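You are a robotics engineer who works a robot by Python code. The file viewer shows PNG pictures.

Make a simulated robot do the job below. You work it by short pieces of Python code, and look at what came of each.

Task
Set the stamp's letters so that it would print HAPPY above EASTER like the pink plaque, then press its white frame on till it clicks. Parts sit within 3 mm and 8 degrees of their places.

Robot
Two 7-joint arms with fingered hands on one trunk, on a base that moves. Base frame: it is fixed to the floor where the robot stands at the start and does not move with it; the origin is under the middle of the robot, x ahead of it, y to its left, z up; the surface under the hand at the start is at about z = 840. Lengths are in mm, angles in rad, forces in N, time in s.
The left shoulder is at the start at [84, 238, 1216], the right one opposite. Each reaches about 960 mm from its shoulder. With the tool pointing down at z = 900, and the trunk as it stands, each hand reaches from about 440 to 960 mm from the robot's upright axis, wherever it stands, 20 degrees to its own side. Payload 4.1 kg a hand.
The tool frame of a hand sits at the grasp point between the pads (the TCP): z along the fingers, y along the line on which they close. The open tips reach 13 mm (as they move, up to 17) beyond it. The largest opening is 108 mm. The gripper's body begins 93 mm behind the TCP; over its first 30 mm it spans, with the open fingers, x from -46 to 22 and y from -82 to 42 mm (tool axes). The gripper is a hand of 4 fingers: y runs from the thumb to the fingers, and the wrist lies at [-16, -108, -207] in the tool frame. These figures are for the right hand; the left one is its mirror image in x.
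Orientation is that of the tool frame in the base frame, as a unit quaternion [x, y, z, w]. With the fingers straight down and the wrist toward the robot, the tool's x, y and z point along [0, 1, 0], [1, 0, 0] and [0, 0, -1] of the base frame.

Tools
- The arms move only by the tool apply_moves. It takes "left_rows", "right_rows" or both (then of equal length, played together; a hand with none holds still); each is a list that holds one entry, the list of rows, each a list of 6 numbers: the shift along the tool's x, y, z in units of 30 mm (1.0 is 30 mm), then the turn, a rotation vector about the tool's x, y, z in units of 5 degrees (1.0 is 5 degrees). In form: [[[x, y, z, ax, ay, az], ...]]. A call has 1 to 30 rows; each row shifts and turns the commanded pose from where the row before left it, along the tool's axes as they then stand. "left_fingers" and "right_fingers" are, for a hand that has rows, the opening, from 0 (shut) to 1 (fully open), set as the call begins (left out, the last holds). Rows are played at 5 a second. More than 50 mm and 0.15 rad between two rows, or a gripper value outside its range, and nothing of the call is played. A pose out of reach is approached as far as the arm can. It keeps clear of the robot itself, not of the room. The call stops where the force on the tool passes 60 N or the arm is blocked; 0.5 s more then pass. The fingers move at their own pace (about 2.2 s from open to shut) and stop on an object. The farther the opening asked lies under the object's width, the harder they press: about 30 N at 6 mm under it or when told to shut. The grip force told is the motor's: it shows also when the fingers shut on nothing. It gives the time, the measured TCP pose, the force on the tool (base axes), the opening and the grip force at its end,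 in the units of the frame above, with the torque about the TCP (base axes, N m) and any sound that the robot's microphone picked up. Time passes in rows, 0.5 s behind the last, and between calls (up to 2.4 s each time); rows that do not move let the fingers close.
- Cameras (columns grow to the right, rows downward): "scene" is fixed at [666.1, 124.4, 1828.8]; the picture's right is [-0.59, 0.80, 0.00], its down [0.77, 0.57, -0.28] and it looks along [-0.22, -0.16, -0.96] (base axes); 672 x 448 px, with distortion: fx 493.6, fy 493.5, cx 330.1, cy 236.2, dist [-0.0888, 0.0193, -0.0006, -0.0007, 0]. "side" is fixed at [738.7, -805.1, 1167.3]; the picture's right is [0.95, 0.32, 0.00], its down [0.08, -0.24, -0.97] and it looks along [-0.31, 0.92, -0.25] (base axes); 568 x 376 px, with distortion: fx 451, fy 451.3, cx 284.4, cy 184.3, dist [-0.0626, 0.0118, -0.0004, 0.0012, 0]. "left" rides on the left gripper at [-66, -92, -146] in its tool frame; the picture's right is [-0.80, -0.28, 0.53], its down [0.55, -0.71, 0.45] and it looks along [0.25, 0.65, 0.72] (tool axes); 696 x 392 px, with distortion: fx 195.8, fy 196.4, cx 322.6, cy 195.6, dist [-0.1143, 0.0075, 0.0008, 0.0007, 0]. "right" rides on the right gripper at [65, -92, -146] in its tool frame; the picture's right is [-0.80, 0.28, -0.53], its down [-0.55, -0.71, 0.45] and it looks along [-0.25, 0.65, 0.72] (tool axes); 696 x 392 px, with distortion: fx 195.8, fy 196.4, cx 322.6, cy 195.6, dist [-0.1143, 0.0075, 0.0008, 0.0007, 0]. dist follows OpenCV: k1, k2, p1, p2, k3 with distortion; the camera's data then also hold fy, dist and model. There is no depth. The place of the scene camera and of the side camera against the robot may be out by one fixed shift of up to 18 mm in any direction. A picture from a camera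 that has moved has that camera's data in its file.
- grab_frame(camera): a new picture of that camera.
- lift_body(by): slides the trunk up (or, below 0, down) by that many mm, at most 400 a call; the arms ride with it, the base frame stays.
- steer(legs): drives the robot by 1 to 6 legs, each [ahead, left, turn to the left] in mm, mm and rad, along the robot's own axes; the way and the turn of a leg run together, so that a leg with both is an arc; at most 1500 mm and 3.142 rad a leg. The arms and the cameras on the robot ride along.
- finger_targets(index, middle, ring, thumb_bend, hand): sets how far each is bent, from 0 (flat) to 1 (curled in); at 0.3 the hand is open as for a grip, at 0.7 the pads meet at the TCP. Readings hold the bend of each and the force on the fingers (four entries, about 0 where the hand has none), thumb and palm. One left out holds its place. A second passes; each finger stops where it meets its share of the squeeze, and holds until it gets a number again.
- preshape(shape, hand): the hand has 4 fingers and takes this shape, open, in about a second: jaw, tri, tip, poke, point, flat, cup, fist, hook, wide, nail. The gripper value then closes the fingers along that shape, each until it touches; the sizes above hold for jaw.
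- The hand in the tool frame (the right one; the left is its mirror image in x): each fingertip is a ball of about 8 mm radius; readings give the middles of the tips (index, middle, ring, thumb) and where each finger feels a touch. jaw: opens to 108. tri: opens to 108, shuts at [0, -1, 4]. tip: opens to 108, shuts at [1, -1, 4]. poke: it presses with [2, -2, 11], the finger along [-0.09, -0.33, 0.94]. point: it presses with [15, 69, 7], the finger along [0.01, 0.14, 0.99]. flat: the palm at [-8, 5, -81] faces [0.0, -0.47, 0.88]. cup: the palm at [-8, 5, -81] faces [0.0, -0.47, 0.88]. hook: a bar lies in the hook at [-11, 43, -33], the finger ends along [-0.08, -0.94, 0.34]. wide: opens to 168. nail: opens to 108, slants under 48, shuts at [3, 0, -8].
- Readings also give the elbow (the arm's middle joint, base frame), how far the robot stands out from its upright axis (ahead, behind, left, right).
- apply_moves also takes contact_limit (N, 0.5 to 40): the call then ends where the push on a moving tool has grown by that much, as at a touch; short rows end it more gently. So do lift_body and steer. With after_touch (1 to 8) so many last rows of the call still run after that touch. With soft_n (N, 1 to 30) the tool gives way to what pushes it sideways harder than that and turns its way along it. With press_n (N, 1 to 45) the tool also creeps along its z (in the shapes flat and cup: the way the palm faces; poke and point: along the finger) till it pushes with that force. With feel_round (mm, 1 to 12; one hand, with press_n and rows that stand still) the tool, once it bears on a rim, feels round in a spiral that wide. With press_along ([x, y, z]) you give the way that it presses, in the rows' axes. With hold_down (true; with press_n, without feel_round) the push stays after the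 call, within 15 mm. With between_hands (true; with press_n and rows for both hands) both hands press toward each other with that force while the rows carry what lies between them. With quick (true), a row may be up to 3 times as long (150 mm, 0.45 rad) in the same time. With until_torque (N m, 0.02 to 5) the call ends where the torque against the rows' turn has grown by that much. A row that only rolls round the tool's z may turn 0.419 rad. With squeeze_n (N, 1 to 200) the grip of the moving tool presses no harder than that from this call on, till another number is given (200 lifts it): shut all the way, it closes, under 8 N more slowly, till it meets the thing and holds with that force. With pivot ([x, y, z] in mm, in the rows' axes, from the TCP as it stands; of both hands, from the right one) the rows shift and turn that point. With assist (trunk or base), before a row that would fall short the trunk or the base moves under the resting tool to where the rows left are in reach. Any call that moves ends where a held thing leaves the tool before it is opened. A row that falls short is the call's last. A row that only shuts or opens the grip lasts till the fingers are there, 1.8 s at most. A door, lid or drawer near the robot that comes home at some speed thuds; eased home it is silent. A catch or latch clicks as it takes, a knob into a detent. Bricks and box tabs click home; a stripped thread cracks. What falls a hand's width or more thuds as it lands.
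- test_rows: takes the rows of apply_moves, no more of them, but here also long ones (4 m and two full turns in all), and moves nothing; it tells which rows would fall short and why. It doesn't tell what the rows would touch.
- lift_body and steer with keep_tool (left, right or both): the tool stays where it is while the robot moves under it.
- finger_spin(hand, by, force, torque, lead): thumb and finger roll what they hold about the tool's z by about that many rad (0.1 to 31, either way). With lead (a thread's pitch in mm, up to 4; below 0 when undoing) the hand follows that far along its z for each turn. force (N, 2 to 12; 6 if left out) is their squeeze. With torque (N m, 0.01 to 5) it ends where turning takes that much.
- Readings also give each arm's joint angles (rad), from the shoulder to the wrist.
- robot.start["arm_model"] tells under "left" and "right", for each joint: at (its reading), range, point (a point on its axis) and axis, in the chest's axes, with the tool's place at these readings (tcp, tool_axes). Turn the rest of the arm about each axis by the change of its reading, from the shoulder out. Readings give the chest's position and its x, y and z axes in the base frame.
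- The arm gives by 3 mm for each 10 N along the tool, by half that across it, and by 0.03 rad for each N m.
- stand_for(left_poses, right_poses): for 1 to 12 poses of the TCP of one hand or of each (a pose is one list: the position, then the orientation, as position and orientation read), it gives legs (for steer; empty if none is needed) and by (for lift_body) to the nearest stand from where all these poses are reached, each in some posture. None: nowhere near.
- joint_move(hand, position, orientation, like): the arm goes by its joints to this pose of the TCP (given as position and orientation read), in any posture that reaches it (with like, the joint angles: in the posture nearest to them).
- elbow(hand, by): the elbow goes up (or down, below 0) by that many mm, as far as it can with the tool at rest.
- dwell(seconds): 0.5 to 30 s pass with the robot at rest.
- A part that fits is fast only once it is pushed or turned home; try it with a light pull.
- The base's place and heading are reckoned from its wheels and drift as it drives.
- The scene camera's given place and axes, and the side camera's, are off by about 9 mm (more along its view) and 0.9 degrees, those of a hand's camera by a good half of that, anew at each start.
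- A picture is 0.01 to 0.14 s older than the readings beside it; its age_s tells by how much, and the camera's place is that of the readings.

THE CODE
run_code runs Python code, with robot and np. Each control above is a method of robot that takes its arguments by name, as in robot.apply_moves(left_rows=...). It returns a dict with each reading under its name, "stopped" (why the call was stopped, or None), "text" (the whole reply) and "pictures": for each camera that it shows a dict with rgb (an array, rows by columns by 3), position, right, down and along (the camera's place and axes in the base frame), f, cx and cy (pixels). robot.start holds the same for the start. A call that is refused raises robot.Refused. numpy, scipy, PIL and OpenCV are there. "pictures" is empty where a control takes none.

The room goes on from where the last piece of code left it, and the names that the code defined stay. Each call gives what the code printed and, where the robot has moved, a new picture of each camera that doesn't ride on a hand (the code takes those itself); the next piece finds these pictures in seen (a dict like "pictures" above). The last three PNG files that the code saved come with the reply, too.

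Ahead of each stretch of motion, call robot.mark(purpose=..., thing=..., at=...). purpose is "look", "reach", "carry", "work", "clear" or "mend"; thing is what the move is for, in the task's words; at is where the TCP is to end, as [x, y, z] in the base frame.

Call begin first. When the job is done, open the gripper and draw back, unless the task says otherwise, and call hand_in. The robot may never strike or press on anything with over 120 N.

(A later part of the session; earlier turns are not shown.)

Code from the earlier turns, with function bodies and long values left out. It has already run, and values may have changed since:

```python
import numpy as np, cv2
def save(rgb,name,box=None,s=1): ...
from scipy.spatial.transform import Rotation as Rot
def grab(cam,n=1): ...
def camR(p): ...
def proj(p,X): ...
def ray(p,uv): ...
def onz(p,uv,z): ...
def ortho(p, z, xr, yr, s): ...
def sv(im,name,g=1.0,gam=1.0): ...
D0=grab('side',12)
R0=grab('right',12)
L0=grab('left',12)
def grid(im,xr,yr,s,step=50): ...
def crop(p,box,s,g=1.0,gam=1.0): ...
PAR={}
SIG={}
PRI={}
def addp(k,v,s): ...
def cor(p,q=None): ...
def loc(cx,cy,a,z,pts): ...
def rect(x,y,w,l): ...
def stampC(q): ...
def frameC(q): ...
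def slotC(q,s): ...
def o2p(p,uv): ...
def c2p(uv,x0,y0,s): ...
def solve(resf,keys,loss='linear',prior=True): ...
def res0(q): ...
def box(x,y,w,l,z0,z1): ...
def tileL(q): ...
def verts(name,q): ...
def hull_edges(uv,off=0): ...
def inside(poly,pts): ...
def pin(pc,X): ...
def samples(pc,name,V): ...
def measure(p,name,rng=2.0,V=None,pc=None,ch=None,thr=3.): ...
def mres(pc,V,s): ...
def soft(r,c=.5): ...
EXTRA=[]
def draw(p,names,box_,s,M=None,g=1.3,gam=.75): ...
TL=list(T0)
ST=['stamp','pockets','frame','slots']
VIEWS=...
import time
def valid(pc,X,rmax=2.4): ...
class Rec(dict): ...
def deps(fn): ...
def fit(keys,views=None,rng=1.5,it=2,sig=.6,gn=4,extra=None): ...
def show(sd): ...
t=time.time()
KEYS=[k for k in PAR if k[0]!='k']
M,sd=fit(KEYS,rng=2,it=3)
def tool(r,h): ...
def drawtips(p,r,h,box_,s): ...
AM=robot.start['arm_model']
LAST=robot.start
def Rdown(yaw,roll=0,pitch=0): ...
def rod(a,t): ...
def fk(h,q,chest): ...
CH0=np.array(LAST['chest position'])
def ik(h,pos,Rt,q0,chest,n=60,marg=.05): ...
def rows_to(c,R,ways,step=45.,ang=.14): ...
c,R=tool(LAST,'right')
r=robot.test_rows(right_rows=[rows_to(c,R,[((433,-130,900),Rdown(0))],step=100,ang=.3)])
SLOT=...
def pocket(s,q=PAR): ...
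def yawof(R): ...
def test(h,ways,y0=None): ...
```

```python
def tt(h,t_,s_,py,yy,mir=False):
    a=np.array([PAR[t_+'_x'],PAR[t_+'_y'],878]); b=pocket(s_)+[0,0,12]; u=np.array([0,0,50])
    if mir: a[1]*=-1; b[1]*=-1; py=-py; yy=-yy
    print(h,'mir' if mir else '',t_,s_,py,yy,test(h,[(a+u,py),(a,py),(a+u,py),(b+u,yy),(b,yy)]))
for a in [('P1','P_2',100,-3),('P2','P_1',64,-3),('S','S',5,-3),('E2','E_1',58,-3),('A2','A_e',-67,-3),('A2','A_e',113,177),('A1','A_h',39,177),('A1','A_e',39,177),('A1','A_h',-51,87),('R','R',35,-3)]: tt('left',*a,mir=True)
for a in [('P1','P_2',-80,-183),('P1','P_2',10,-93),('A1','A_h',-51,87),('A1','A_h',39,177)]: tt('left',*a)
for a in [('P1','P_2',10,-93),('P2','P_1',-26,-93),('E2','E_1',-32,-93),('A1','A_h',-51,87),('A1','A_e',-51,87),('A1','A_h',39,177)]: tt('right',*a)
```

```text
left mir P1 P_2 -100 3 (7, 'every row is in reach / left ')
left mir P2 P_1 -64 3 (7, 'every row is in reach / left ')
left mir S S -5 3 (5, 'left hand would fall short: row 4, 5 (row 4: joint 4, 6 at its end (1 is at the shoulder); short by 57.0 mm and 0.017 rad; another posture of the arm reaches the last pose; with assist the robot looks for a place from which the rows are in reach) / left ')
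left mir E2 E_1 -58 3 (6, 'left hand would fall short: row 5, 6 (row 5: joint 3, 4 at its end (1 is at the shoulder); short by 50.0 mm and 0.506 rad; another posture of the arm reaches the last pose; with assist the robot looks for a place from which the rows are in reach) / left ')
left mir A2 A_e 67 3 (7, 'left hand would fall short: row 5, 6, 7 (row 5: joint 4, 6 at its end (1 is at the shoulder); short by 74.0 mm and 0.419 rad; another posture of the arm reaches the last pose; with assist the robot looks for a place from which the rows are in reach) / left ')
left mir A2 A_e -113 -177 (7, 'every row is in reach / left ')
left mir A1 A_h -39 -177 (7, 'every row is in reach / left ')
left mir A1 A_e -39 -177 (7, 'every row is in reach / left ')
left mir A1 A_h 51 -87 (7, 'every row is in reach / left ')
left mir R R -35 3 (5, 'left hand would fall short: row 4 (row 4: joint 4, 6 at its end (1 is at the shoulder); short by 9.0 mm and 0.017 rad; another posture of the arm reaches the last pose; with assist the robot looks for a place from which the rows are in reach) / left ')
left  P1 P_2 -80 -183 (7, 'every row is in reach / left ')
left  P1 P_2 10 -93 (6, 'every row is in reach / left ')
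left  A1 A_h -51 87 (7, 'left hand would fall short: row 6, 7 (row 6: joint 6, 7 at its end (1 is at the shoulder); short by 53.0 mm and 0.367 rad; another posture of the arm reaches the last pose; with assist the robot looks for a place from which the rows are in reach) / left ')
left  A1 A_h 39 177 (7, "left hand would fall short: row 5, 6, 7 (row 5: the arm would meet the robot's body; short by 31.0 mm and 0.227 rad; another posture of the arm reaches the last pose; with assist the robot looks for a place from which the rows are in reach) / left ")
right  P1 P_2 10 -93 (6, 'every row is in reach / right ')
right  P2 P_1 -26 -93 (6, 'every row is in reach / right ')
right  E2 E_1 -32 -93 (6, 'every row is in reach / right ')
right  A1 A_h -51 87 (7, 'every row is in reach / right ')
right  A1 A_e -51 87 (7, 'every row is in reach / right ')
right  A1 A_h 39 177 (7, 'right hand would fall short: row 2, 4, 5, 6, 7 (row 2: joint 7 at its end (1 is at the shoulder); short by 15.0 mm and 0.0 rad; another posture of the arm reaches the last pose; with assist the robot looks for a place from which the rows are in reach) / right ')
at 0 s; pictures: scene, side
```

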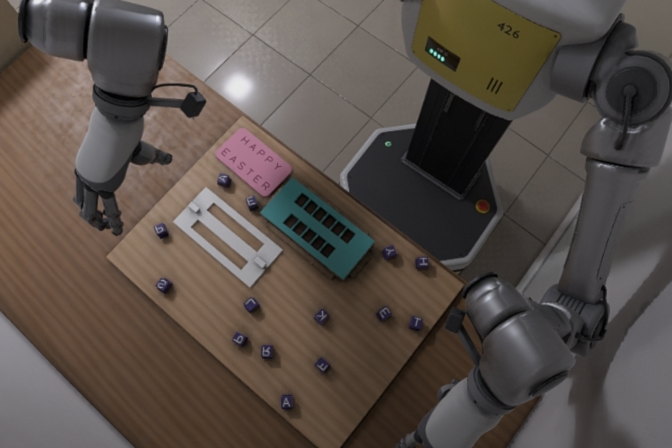

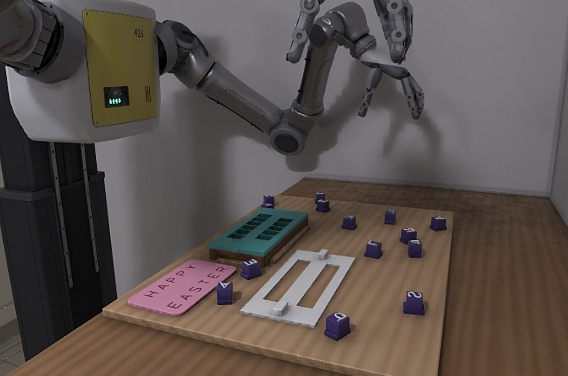

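```python
def swivel_set(h,pos,Rt,chest,seed,N=22):
    # walk along the elbow's free motion, no limits
    rg=np.array(AM[h]['range']); out=[]
    def conv(q):
        for _ in range(40):
            c,R,pts,axs=fk(h,q,chest); e=np.r_[(pos-c)/300,Rot.from_matrix(Rt@R.T).as_rotvec()]
            J=np.r_[np.cross(axs,c-pts).T/300,axs.T]
            if np.linalg.norm(e)<2e-3: return q,J,pts
            d=J.T@np.linalg.solve(J@J.T+1e-4*np.eye(6),e); q=q+d*min(1,.4/abs(d).max())
        return None,None,None
    q0,J0,p0=conv(np.array(seed,float))
    if q0 is None: return []
    for sg in(1,-1):
        q,J,pts=q0,J0,p0; pv=sg*np.linalg.svd(J)[2][-1]
        for k in range(N):
            out.append((q,pts[3]))
            v=np.linalg.svd(J)[2][-1]; v*=np.sign(v@pv); pv=v
            q,J,pts=conv(q+.15*v)
            if q is None: break
    return out
def wrap(a): return (a+np.pi)%(2*np.pi)-np.pi
def margins(h,pos,yaw,dz):
    rg=np.array(AM[h]['range']); ch=CH0+[4.5,0,dz-6.5]; sg=1 if h=='left' else -1
    res={}
    for q,el in swivel_set(h,np.array(pos,float),Rdown(yaw),ch,[.6,.8,-.3,1.8,.8,-1.3,.5]):
        if el[2]<950 or (sg*el[1]<230 and el[0]<300): continue
        for fl in(0,1):
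            qq=q.copy()
            if fl: qq[4]+=np.pi; qq[5]*=-1; qq[6]+=np.pi
            qq=wrap(qq); m=np.minimum(qq-rg[:,0],rg[:,1]-qq).min(); b='P' if qq[5]>0 else 'N'
            if b not in res or m>res[b][0]: res[b]=(m,qq,el)
    return res
def row(h,pos,yaw):
    s=''
    for dz in(0,80,160):
        r=margins(h,pos,yaw,dz); s+=f' | dz{dz}: '+' '.join(f"{b}{r[b][0]:5.2f}" if b in r else f'{b}  ---' for b in 'NP')
    return s
def tp(t_): return np.array([PAR[t_+'_x'],PAR[t_+'_y'],882])
for h,nm,yw in [('left','T',-159),('left','Y',-135),('left','H',-135),('left','E1',-19),('left','R',35),('left','P1',-80),('right','A1',39),('right','A1',-51),('right','P1',100),('right','P2',64),('right','E2',58),('right','A2',-67),('right','A2',113),('right','S',5),('right','R',35)]:
    print(f'{h:5s} {nm:4s}{yw:5d}',row(h,tp(nm),yw))
for h,nm,yw in [('left','T',-3),('left','Y',-3),('left','H',-3),('left','E_2',-3),('left','P_2',-183),('right','A_h',177),('right','A_h',87),('right','P_2',-3),('right','E_1',-3),('right','A_e',-3),('right','A_e',177),('right','S',-3),('right','R',-3)]:
    print(f'{h:5s} >{nm:4s}{yw:4d}',row(h,pocket(nm)+[0,0,15],yw))
```

```text
left  T    -159  | dz0: N 0.65 P 0.67 | dz80: N 0.74 P 0.75 | dz160: N 0.79 P 0.85
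left  Y    -135  | dz0: N 0.36 P 0.41 | dz80: N 0.46 P 0.46 | dz160: N 0.57 P 0.57
left  H    -135  | dz0: N 0.28 P 0.30 | dz80: N 0.37 P 0.37 | dz160: N 0.47 P 0.47
left  E1    -19  | dz0: N 0.18 P 0.14 | dz80: N 0.31 P-0.02 | dz160: N 0.51 P-0.10
left  R      35  | dz0: N 0.65 P 0.65 | dz80: N 0.67 P 0.67 | dz160: N 0.60 P 0.59
left  P1    -80  | dz0: N 0.84 P 0.67 | dz80: N 0.75 P 0.70 | dz160: N 0.59 P 0.59
right A1     39  | dz0: N 0.82 P 0.74 | dz80: N 0.73 P 0.72 | dz160: N 0.60 P 0.59
right A1    -51  | dz0: N 0.37 P 0.37 | dz80: N  --- P  --- | dz160: N  --- P  ---
right P1    100  | dz0: N 0.85 P 0.97 | dz80: N 0.86 P 0.87 | dz160: N 0.52 P 0.52
right P2     64  | dz0: N 0.84 P 0.76 | dz80: N 0.94 P 0.82 | dz160: N 1.09 P 0.94
right E2     58  | dz0: N 0.26 P 0.21 | dz80: N 0.43 P 0.30 | dz160: N 0.59 P 0.47
right A2    -67  | dz0: N 0.08 P 0.08 | dz80: N 0.21 P 0.22 | dz160: N 0.27 P 0.39
right A2    113  | dz0: N 0.54 P 0.57 | dz80: N 0.64 P 0.67 | dz160: N 0.78 P 0.79
right S       5  | dz0: N 0.79 P 0.48 | dz80: N 0.92 P 0.34 | dz160: N 1.09 P 0.23
right R      35  | dz0: N 0.87 P 0.59 | dz80: N 0.98 P 0.46 | dz160: N 0.90 P 0.37
left  >T     -3  | dz0: N 0.16 P 0.17 | dz80: N 0.29 P 0.28 | dz160: N 0.46 P 0.23
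left  >Y     -3  | dz0: N 0.21 P 0.21 | dz80: N 0.34 P 0.27 | dz160: N 0.50 P 0.17
left  >H     -3  | dz0: N 0.39 P 0.39 | dz80: N 0.51 P 0.46 | dz160: N 0.57 P 0.34
left  >E_2   -3  | dz0: N 0.12 P 0.13 | dz80: N 0.25 P 0.24 | dz160: N 0.42 P 0.19
left  >P_2 -183  | dz0: N 0.56 P 0.71 | dz80: N 0.63 P 0.67 | dz160: N 0.60 P 0.60
right >A_h  177  | dz0: N 0.62 P 0.69 | dz80: N 0.71 P 0.75 | dz160: N 0.77 P 0.78
right >A_h   87  | dz0: N 0.24 P 0.24 | dz80: N 0.36 P 0.35 | dz160: N 0.49 P 0.49
right >P_2   -3  | dz0: N 0.09 P 0.09 | dz80: N 0.24 P 0.15 | dz160: N 0.47 P 0.12
right >E_1   -3  | dz0: N-0.10 P-0.10 | dz80: N 0.09 P-0.10 | dz160: N 0.33 P 0.10
right >A_e   -3  | dz0: N-0.07 P-0.08 | dz80: N 0.11 P-0.04 | dz160: N 0.36 P 0.14
right >A_e  177  | dz0: N 0.49 P 0.52 | dz80: N 0.58 P 0.58 | dz160: N 0.69 P 0.69
right >S     -3  | dz0: N-0.05 P-0.05 | dz80: N 0.13 P 0.03 | dz160: N 0.39 P 0.15
right >R     -3  | dz0: N 0.03 P 0.03 | dz80: N 0.17 P 0.15 | dz160: N 0.43 P 0.18
at 0 s; pictures: none, as the robot has not moved
```

```python
LOG=[]
def rep(r,h=None):
    global LAST
    LAST=r; LOG.append({k:v for k,v in r.items() if k!='pictures'})
    print('t',r['t'],'stopped:',r['stopped'])
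    for hh in ([h] if h else ['left','right']):
        c,R=tool(r,hh); e=Rot.from_matrix(Rdown(yawof(R)).T@R).as_rotvec()
        print(' ',hh,c,'yaw %.2f'%yawof(R),'tilt',np.degrees(e[:2]).round(2),'F',r[hh+'_ft_force'],'w',r[hh+'_gripper_width'],'g',r[hh+'_grip_force'],'\n    q',r[hh+'_joint angles'],'el',r[hh+'_elbow'],'\n    tips',r[hh+'_fingertips'],r[hh+'_finger forces'])
    known=('t:','left_','right_','trunk travel','robot x','stands out','chest ')
    for l_ in r['text'].split('\n'):
        if not l_.startswith(known) or 'touch' in l_: print('  #',l_)
    return r
robot.mark(purpose='reach',thing='letter E',at=[PAR['E1_x'],PAR['E1_y'],882])
r=rep(robot.lift_body(by=130,keep_tool='both')); print(r['chest position'],r['robot x, y, heading'])
r=rep(robot.preshape(shape='tip',hand='left'),'left')
L1=grab('left',8); rL1=LAST
sv(crop(L1,(0,0,696,392),2,1.3,.75),'a.png')
```

```text
t 2.6 stopped: None
  left [ 633.1  266.3 1053.2] yaw 0.00 tilt [0.08 0.08] F [-0.5, -0.6, -0.5] w 107.5 g 0.0 
    q [0.466, 0.492, -0.271, 2.053, 0.356, -1.719, 0.562] el [279.6, 396.6, 1055.1] 
    tips [[-9.1, 61.3, 3.6], [9.9, 62.2, 4.5], [27.9, 61.8, 0.4], [7.4, -61.4, 1.7]] [0.0, 0.0, 0.0, 0.0, 0.1, 0.1]
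  right [ 632.6 -248.8 1170. ] yaw 0.00 tilt [0.32 0.  ] F [-0.1, 0.1, -0.6] w 107.8 g 0.1 
    q [1.021, 1.143, -0.695, 1.859, -2.091, 1.424, -2.302] el [330.2, -532.6, 1317.2] 
    tips [[8.9, 60.2, 4.3], [-10.1, 62.1, 4.6], [-27.9, 62.4, -0.2], [-6.3, -61.0, 2.0]] [0.1, 0.0, 0.0, 0.0, 0.1, 0.1]
[5.9, -0.2, 1341.8] [-6.2, -2.5, -0.001]
t 3.5 stopped: None
  left [ 632.6  266.9 1053.8] yaw 0.00 tilt [0.08 0.08] F [0.6, 0.1, -0.6] w 100.7 g 0.1 
    q [0.468, 0.492, -0.269, 2.054, 0.356, -1.721, 0.562] el [279.6, 396.6, 1055.1] 
    tips [[-0.9, 61.1, 2.7], [9.6, -3.3, -46.6], [27.5, -6.6, -57.1], [7.4, -61.4, 1.7]] [0.0, 0.1, 0.0, 0.0, 0.1, 0.0]
at 5 s; pictures: scene, side, a.png
```

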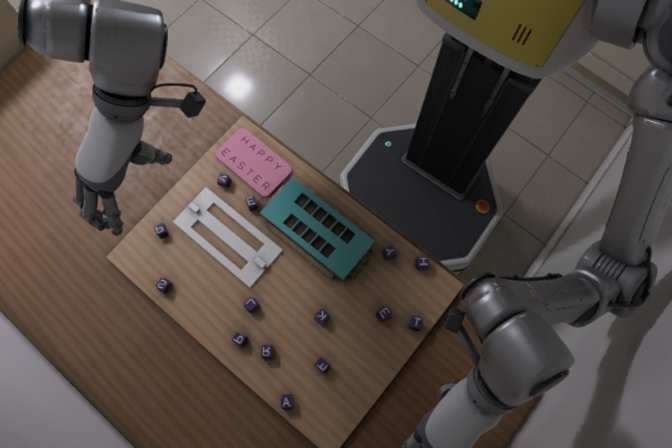

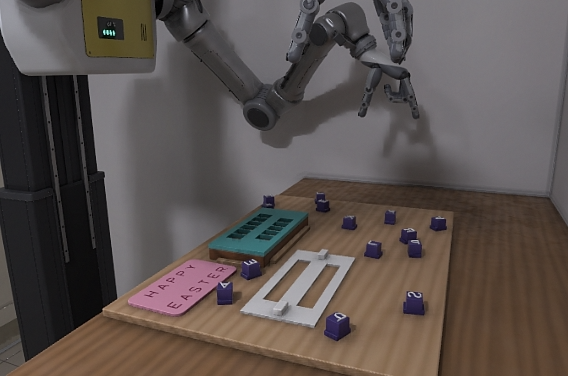

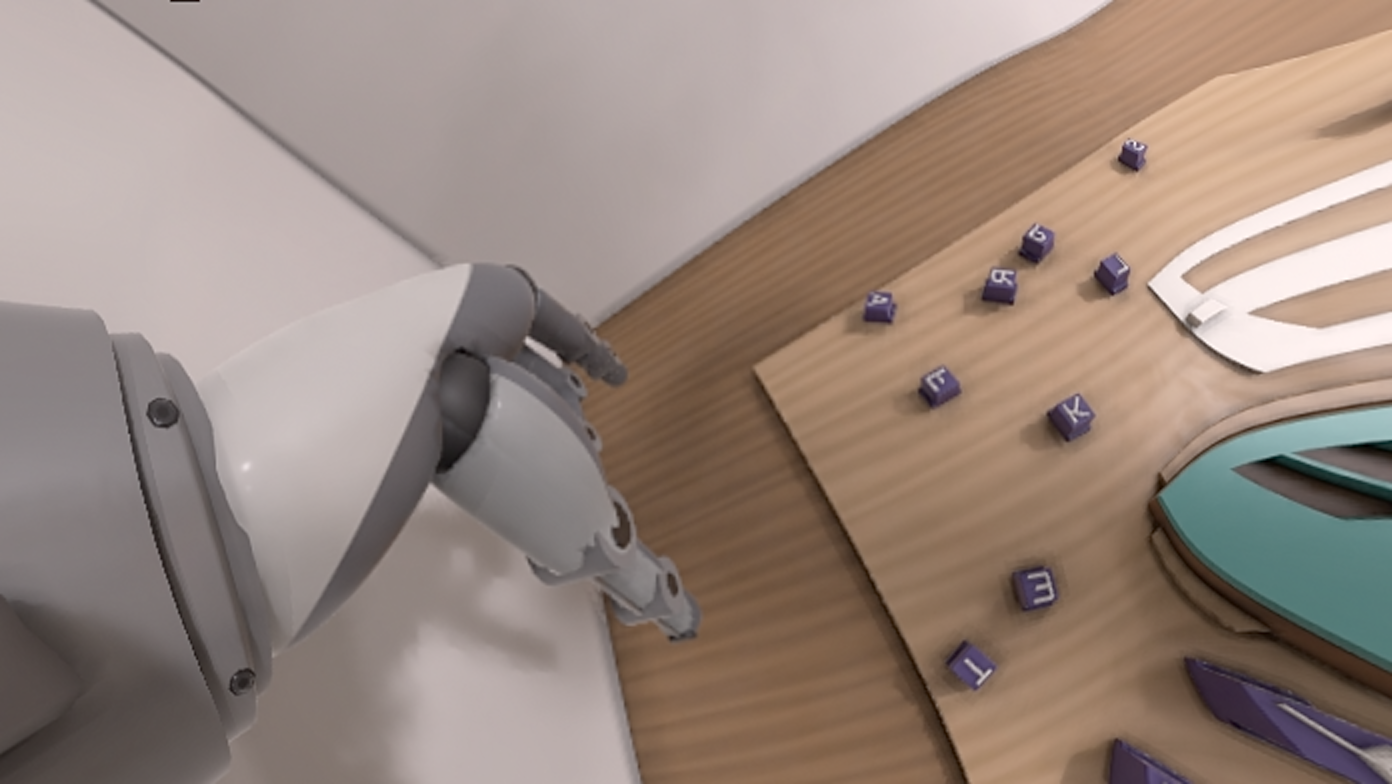

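```python
def sm(x): x=np.clip(x,0,1); return x*x*(3-2*x)
def dense(c0,R0_,c1,yaw1,zt=None,y0=None,a=.12,b=.88,R1=None,up=.35,dn=.35):
    s=np.linspace(0,1,401); c0=np.array(c0,float); c1=np.array(c1,float)
    ya=yawof(R0_)
    if y0 is not None: ya+=360*round((y0-ya)/360)
    w=sm((s-a)/(b-a)) if zt is not None else s
    P_=c0+w[:,None]*(c1-c0)
    if zt is not None: P_[:,2]=c0[2]+(zt-c0[2])*sm(s/up)+(c1[2]-zt)*sm((s-1+dn)/dn)
    e0=Rot.from_matrix(Rdown(ya).T@R0_).as_rotvec(); e1=np.zeros(3) if R1 is None else Rot.from_matrix(Rdown(yaw1).T@R1).as_rotvec()
    return P_,ya+w*(yaw1-ya),e0+w[:,None]*(e1-e0)
def timed(P_,Y_,E_,v=40.,w=7.8,n=None,ramp=2.):
    ds=np.maximum(np.linalg.norm(np.diff(P_,axis=0),axis=1)/v,np.hypot(np.diff(Y_),np.degrees(np.linalg.norm(np.diff(E_,axis=0),axis=1)))/w)+1e-9
    S=np.r_[0,np.cumsum(ds)]; L=S[-1]
    n=n or int(np.ceil(L+min(ramp,L*2)))
    n=max(n,1); k=np.arange(n)+.5; vel=np.minimum(1,np.minimum(k,n-k)/ramp); u=np.cumsum(vel)/vel.sum()*L
    f=lambda A:np.interp(u,S,A)
    return [(np.array([x,y,z]),Rdown(yw)@Rot.from_rotvec([e0,e1,e2]).as_matrix()) for x,y,z,yw,e0,e1,e2 in zip(*[f(P_[:,i]) for i in range(3)],f(Y_),*[f(E_[:,i]) for i in range(3)])]
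def torows(c,R,W):
    rows=[]
    for c1,R1 in W:
        rows.append([float(v) for v in np.r_[R.T@(c1-c)/30,np.degrees(Rot.from_matrix(R.T@R1).as_rotvec())/5]]); c,R=c1,R1
    return rows
YAW=dict(left=0.,right=0.)
def plan(h,c1,yaw1,zt=None,v=40.,w=7.8,n=None,start=None,ramp=2.,**k):
    c,R=start or tool(LAST,h)
    W=timed(*dense(c,R,c1,yaw1,zt,YAW[h],**k),v=v,w=w,n=n,ramp=ramp); return torows(c,R,W),W
def play(h,rows,yaw1=None,check=True,**k):
    if check:
        t_=robot.test_rows(**{h+'_rows':[rows]})['text']
        if not t_.startswith('every row'): print('NOT PLAYED',t_); raise RuntimeError('short')
    if 'fingers' in k: k[h+'_fingers']=k.pop('fingers')
    r=rep(robot.apply_moves(**{h+'_rows':[rows]},**k),h)
    y=yawof(tool(r,h)[1]); ref=YAW[h] if yaw1 is None else yaw1; YAW[h]=y+360*round((ref-y)/360)
    return r
NV=[0]
def snap(h,n=6):
    p=grab(h,n); p['id']='v%d'%NV[0]; NV[0]+=1; p['r']={k:v for k,v in LAST.items() if k!='pictures'}
    for i in range(3): addp(f"{p['id']}_t{i}",0,.4); addp(f"{p['id']}_r{i}",0,.12)
    return p
def cor(p,q=None):
    q=q or PAR; c=p['name']; R=camR(p)
    rv=np.array([q[f'{c}_r{i}'] for i in range(3)]); tv=np.array([q[f'{c}_t{i}'] for i in range(3)])
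    pos=p['position']+tv@R; Rn=rod_v(np.radians(rv))@R
    if 'id' in p:
        d=p['id']; tc=np.array(p['r'][c+'_position']); dR=rod_v(np.radians([q[f'{d}_r{i}'] for i in range(3)]))
        pos=tc+dR@(pos-tc)+np.array([q[f'{d}_t{i}'] for i in range(3)]); Rn=Rn@dR.T
    o=dict(p); o['position']=pos; o['right'],o['down'],o['along']=Rn
    return o
def rod_v(v):
    t=np.linalg.norm(v); return np.eye(3) if t<1e-12 else rod(v/t,t)
def tagview(p,r):
    p['id']='v%d'%NV[0]; NV[0]+=1; p['r']={k:v for k,v in r.items() if k!='pictures'}
    for i in range(3): addp(f"{p['id']}_t{i}",0,.4); addp(f"{p['id']}_r{i}",0,.12)
tagview(L0,robot.start); tagview(R0,robot.start); tagview(L1,rL1)
rows,W=plan('left',[PAR['E1_x'],PAR['E1_y'],930],PAR['E1_a']); print(len(rows))
r=play('left',rows,PAR['E1_a'],fingers=.34)
L2=snap('left'); D2=grab('side',6)
sv(draw(L2,ST+TL,(200,0,696,392),3),'a.png'); sv(crop(D2,(240,90,400,240),7,1.3,.7),'b.png')
```

```text
8
t 10.1 stopped: None
  left [516.2 128.7 930.2] yaw -19.12 tilt [-0.04  0.25] F [-0.2, 0.3, 0.0] w 35.1 g 0.1 
    q [0.187, 0.375, -0.611, 2.183, 0.15, -1.494, 0.48] el [168.6, 358.1, 993.2] 
    tips [[0.3, 24.7, 5.3], [9.4, -3.2, -50.9], [27.2, -8.4, -60.0], [1.9, -26.9, 2.4]] [0.0, 0.0, 0.0, 0.0, 0.1, 0.1]
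  # left joints allow a turn about the tool's z of: [4.363, -1.396]
at 10 s; pictures: scene, side, a.png, b.png
```

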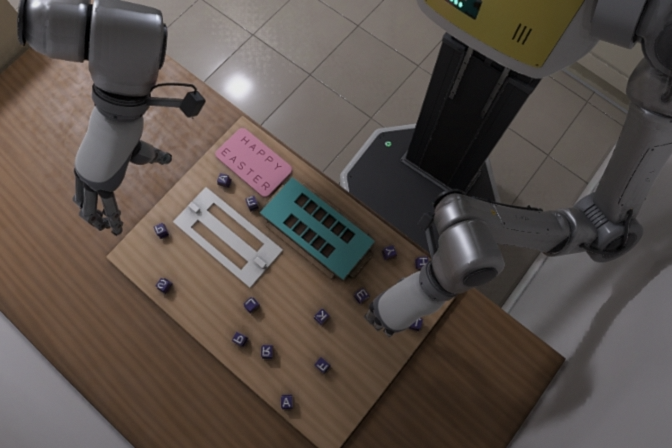

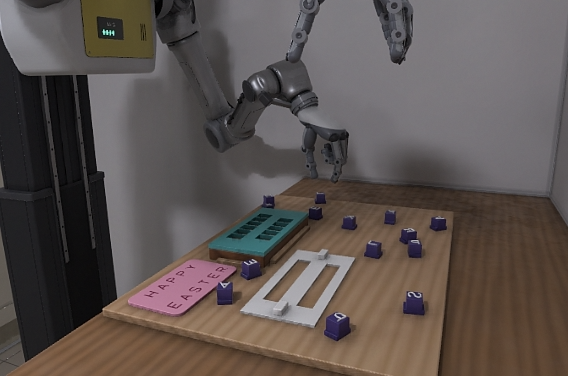

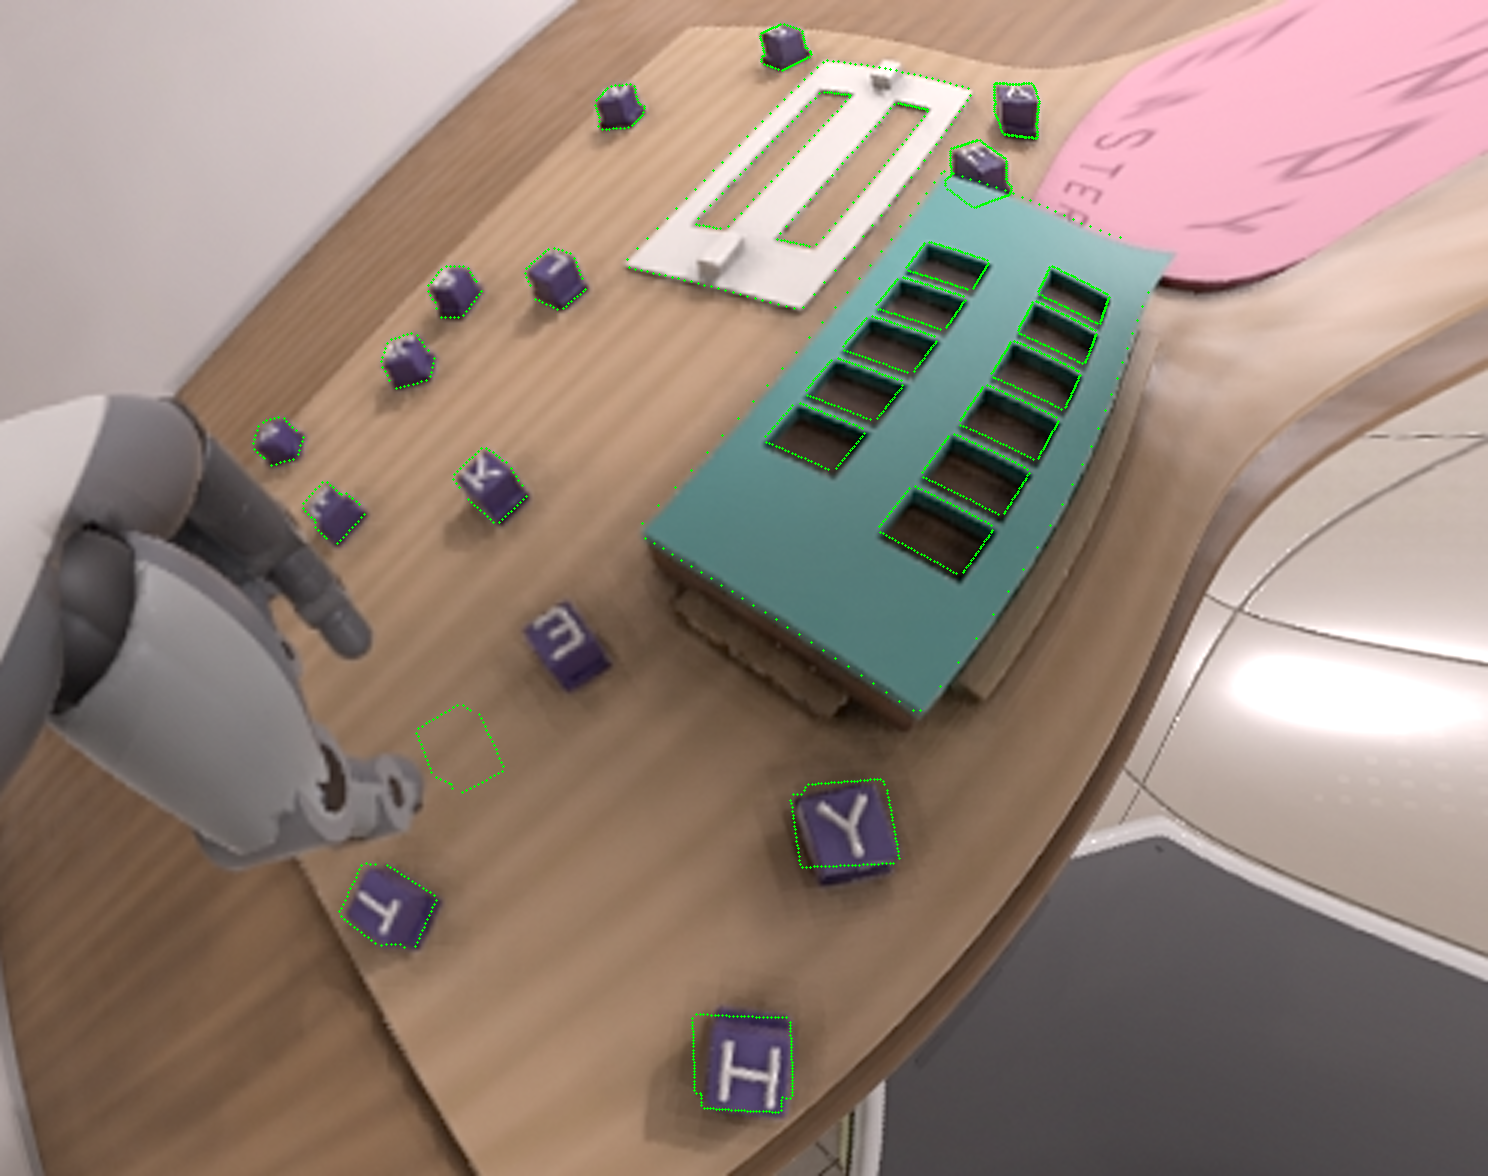

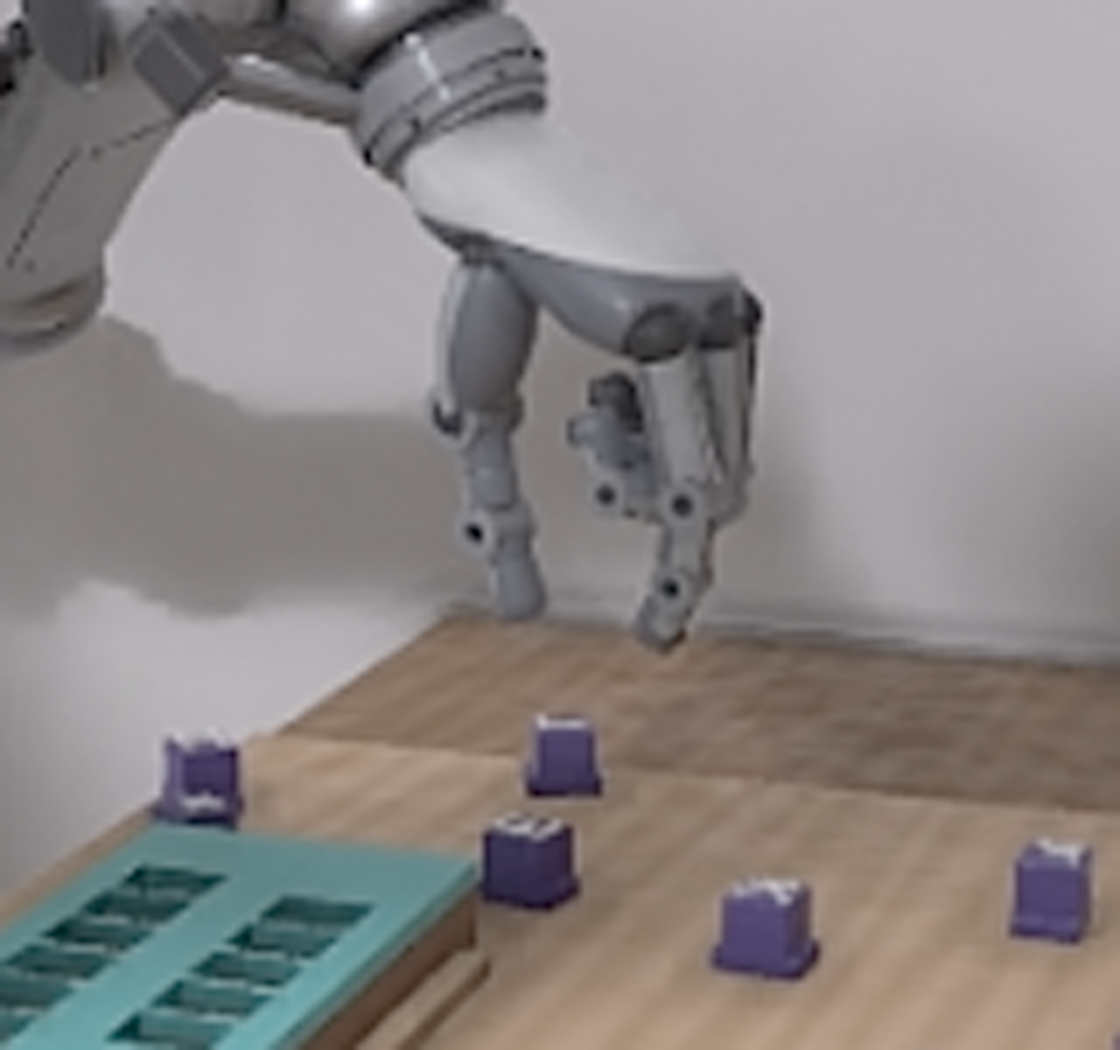

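```python
def retire(n):
    k=0
    while f'{n}o{k}_x' in PAR: k+=1
    o=f'{n}o{k}'
    for s in 'xya': addp(f'{o}_{s}',PAR[f'{n}_{s}'],10)
    for p,names in VIEWS:
        if n in names: names[names.index(n)]=o
def settile(n,x,y,a):
    addp(n+'_x',x,10); addp(n+'_y',y,10); addp(n+'_a',a,10)
retire('E1')
S2=grab('scene',8)
print(onz(cor(L2),c2p([(557,630)],200,0,3),885), onz(cor(S2),[(361,294)],885))
e=onz(cor(L2),c2p([(557,630)],200,0,3),885)[0]
sv(np.hstack([grid(ortho(cor(p),886,(360,600),(20,220),4),(360,600),(20,220),4,20) for p in (S2,L2)]),'a.png',1.4,.8)
```

```text
[[512.22133155  72.28230393 885.        ]] [[514.58577299  71.41198447 885.        ]]
at 10 s; pictures: a.png
```

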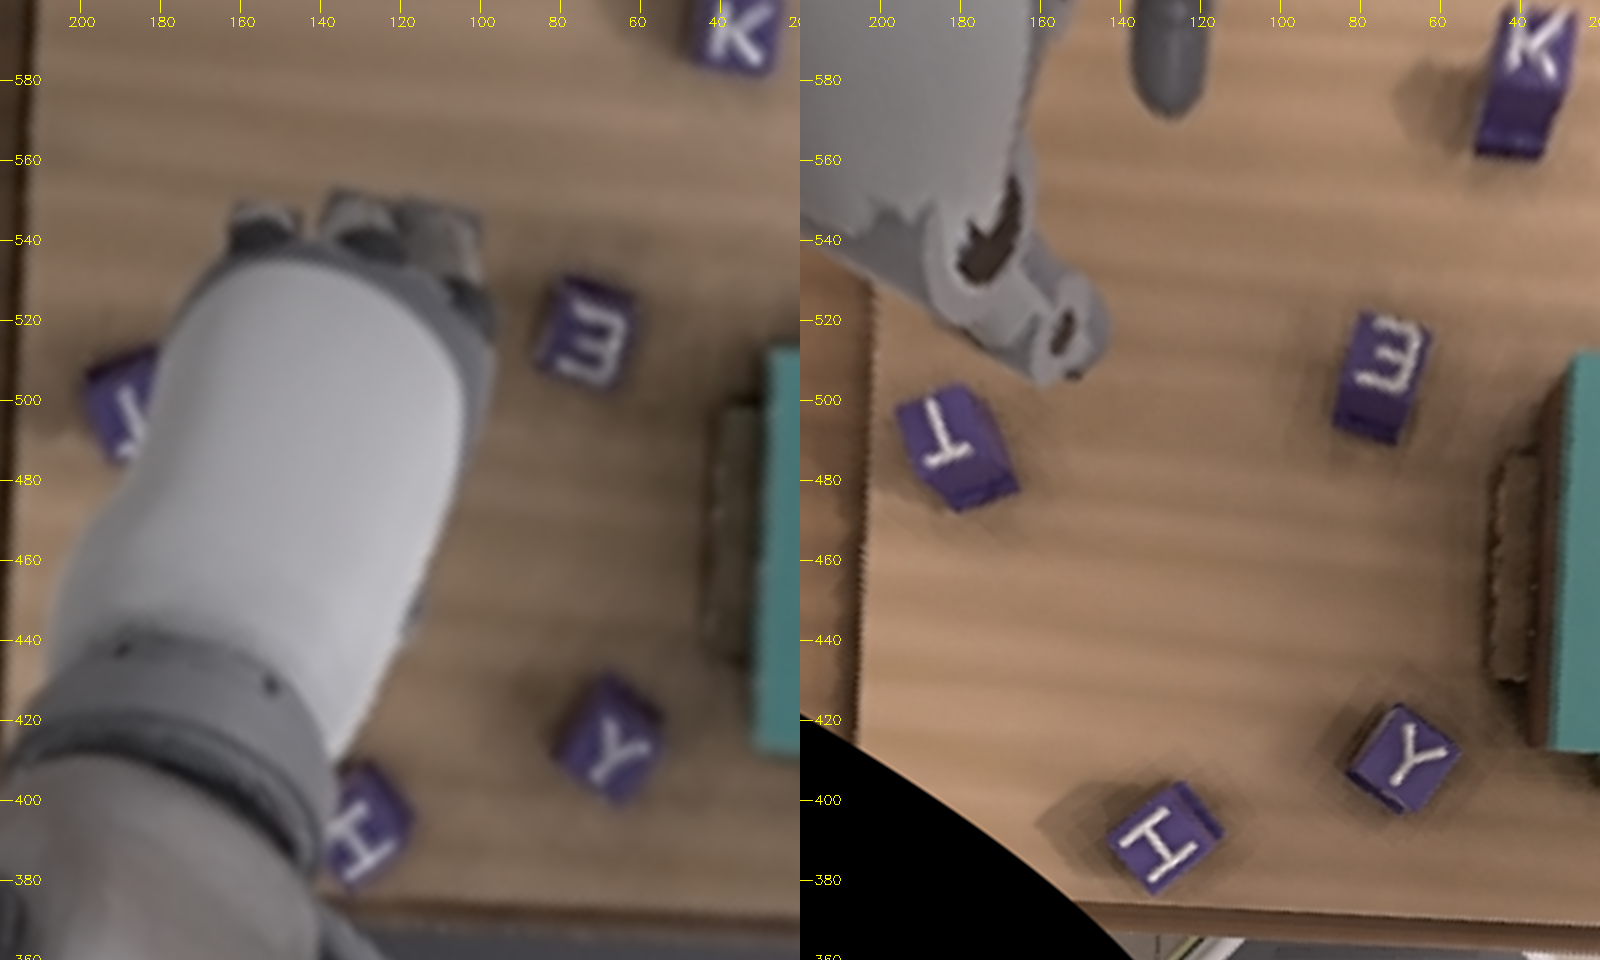

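```python
settile('E1',515.5,73.5,-17); settile('Y',411,66,-39); settile('H',391,130,-52)
VIEWS.append((L2,ST+['E1','Y','H','T','K','L','R','P1','F','A1','S']))
VIEWS.append((S2,['E1','Y']))
VIEWS.append((L1,ST+['A1','R','P1','S','F','L','K','E1o0','T']))
M,sd=fit([f'{t_}_{s}' for t_ in('E1','Y','H') for s in 'xya'],rng=3,it=3)
def allkeys(): return [k for k in PAR if k not in('ky','kl','kw','kh')]
M,sd=fit(allkeys(),rng=2.5,it=2); M,sd=fit(allkeys(),rng=1.5,it=2); show(sd)
sv(draw(L2,VIEWS[-3][1],(280,10,620,392),4),'a.png')
```

```text
scene_t0 -12.72 ± 2.79 | scene_r0 -0.45 ± 0.18 | scene_t1 11.73 ± 3.31 | scene_r1 -0.04 ± 0.14 | scene_t2 2.26 ± 2.85 | scene_r2 0.08 ± 0.14 | side_t0 6.98 ± 3.05 | side_r0 -0.1 ± 0.04 | side_t1 4.57 ± 2.59 | side_r1 -0.04 ± 0.14 | side_t2 13.2 ± 3.21 | side_r2 -0.19 ± 0.06 | left_t0 -4.59 ± 1.69 | left_r0 0.43 ± 0.11 | left_t1 -0.4 ± 1.62 | left_r1 0.02 ± 0.1 | left_t2 0.97 ± 1.98 | left_r2 -0.16 ± 0.12 | right_t0 3.86 ± 2.1 | right_r0 0.65 ± 0.15 | right_t1 2.77 ± 1.97 | right_r1 0.3 ± 0.15 | right_t2 2.44 ± 2.13 | right_r2 -0.0 ± 0.15 | sx 457.77 ± 1.51 | sy -78.73 ± 1.57 | sa -2.91 ± 0.14 | sz 885.31 ± 2.56 | sL 215.48 ± 0.62 | sW 99.98 ± 0.3 | pp 23.78 ± 0.07 | pa 26.58 ± 0.09 | pb 20.26 ± 0.08 | pr 24.06 ± 0.07 | fx 576.64 ± 1.81 | fy -219.05 ± 1.88 | fa -2.96 ± 0.15 | fz 863.82 ± 2.59 | fL 214.16 ± 0.66 | fW 99.29 ± 0.33 | gl 142.31 ± 0.49 | gw 22.88 ± 0.15 | gr 23.94 ± 0.09 | ft 2.26 ± 0.16 | A1_x 759.6 ± 1.71 | A1_y 78.36 ± 1.67 | A1_a -140.53 ± 1.03 | R_x 708.99 ± 1.69 | R_y -7.79 ± 1.68 | R_a 34.71 ± 0.87 | P1_x 722.21 ± 1.78 | P1_y -64.83 ± 1.77 | P1_a 100.25 ± 0.86 | S_x 731.59 ± 2.04 | S_y -251.02 ± 2.1 | S_a 5.14 ± 0.72 | P2_x 650.09 ± 2.07 | P2_y -332.41 ± 2.17 | P2_a 64.09 ± 1.16 | F_x 666.69 ± 1.54 | F_y 90.96 ± 1.53 |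 F_a 87.44 ± 0.76 | L_x 657.47 ± 1.71 | L_y -87.91 ± 1.73 | L_a -10.53 ± 0.77 | K_x 593.68 ± 1.49 | K_y 34.99 ± 1.51 | K_a 172.29 ± 0.6 | E1_x 513.94 ± 1.38 | E1_y 73.46 ± 1.42 | E1_a -17.13 ± 0.98 | T_x 495.72 ± 1.28 | T_y 188.05 ± 1.32 | T_a -159.71 ± 0.56 | Y_x 411.27 ± 1.31 | Y_y 68.48 ± 1.38 | Y_a -35.98 ± 0.55 | H_x 389.41 ± 1.24 | H_y 132.8 ± 1.32 | H_a -51.0 ± 0.52 | E2_x 493.21 ± 1.75 | E2_y -219.59 ± 1.83 | E2_a 57.83 ± 1.36 | A2_x 489.45 ± 1.89 | A2_y -299.3 ± 1.99 | A2_a -67.28 ± 0.92 | tw 20.11 ± 0.08 | tl 19.32 ± 0.13 | tf 25.86 ± 0.1 | th 20.56 ± 0.14 | tfh 4.9 ± 0.21 | st 5.37 ± 0.25 | v0_t0 0.02 ± 0.33 | v0_r0 -0.07 ± 0.08 | v0_t1 0.08 ± 0.29 | v0_r1 -0.04 ± 0.09 | v0_t2 -0.14 ± 0.32 | v0_r2 0.02 ± 0.07 | v1_t0 0.01 ± 0.4 | v1_r0 0.02 ± 0.11 | v1_t1 -0.07 ± 0.4 | v1_r1 0.08 ± 0.11 | v1_t2 -0.01 ± 0.4 | v1_r2 -0.02 ± 0.11 | v2_t0 0.07 ± 0.33 | v2_r0 -0.07 ± 0.08 | v2_t1 0.11 ± 0.29 | v2_r1 -0.05 ± 0.09 | v2_t2 -0.24 ± 0.32 | v2_r2 0.02 ± 0.07 | v3_t0 -0.11 ± 0.38 | v3_r0 0.19 ± 0.08 | v3_t1 -0.11 ± 0.37 | v3_r1 0.09 ± 0.09 | v3_t2 0.4 ± 0.34 | v3_r2 -0.03 ± 0.07 | E1o0_x 517.36 ± 1.34 | E1o0_y 128.63 ± 1.37 | E1o0_a -19.24 ± 0.55 |
at 10 s; pictures: a.png
```

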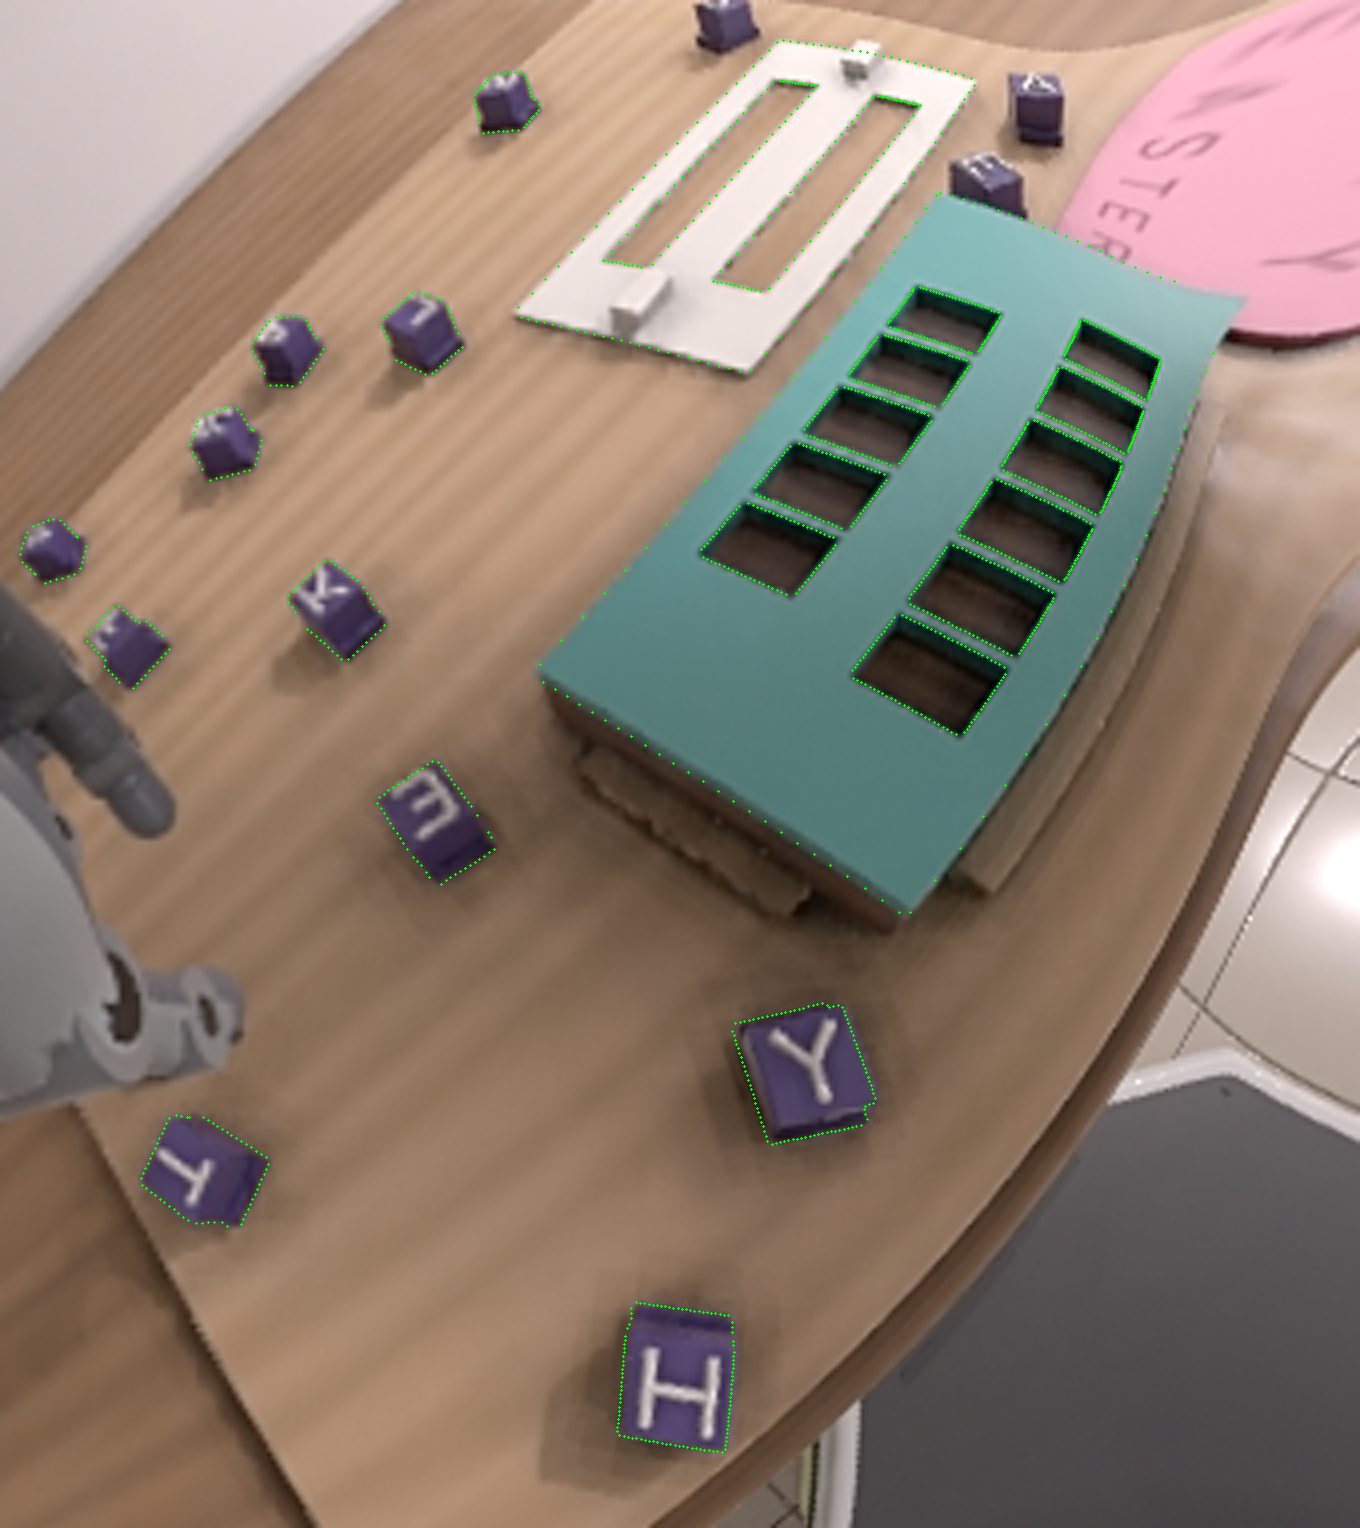

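```python
a=drawtips(D2,LAST,'left',(295,150,355,210),14); b=drawtips(L2,LAST,'left',(290,195,360,285),9)
b=np.vstack([b,np.zeros((a.shape[0]-b.shape[0],b.shape[1],3),np.uint8)])
sv(np.hstack([a,b]),'a.png')
sv(np.hstack([drawtips(D0,robot.start,'left',(350,70,430,130),10),drawtips(D0,robot.start,'right',(280,20,420,80),10)[:,:1400]][:1]),'b.png')
sv(drawtips(D0,robot.start,'right',(280,20,420,80),10),'c.png')
```

```text
at 10 s; pictures: a.png, b.png, c.png
```

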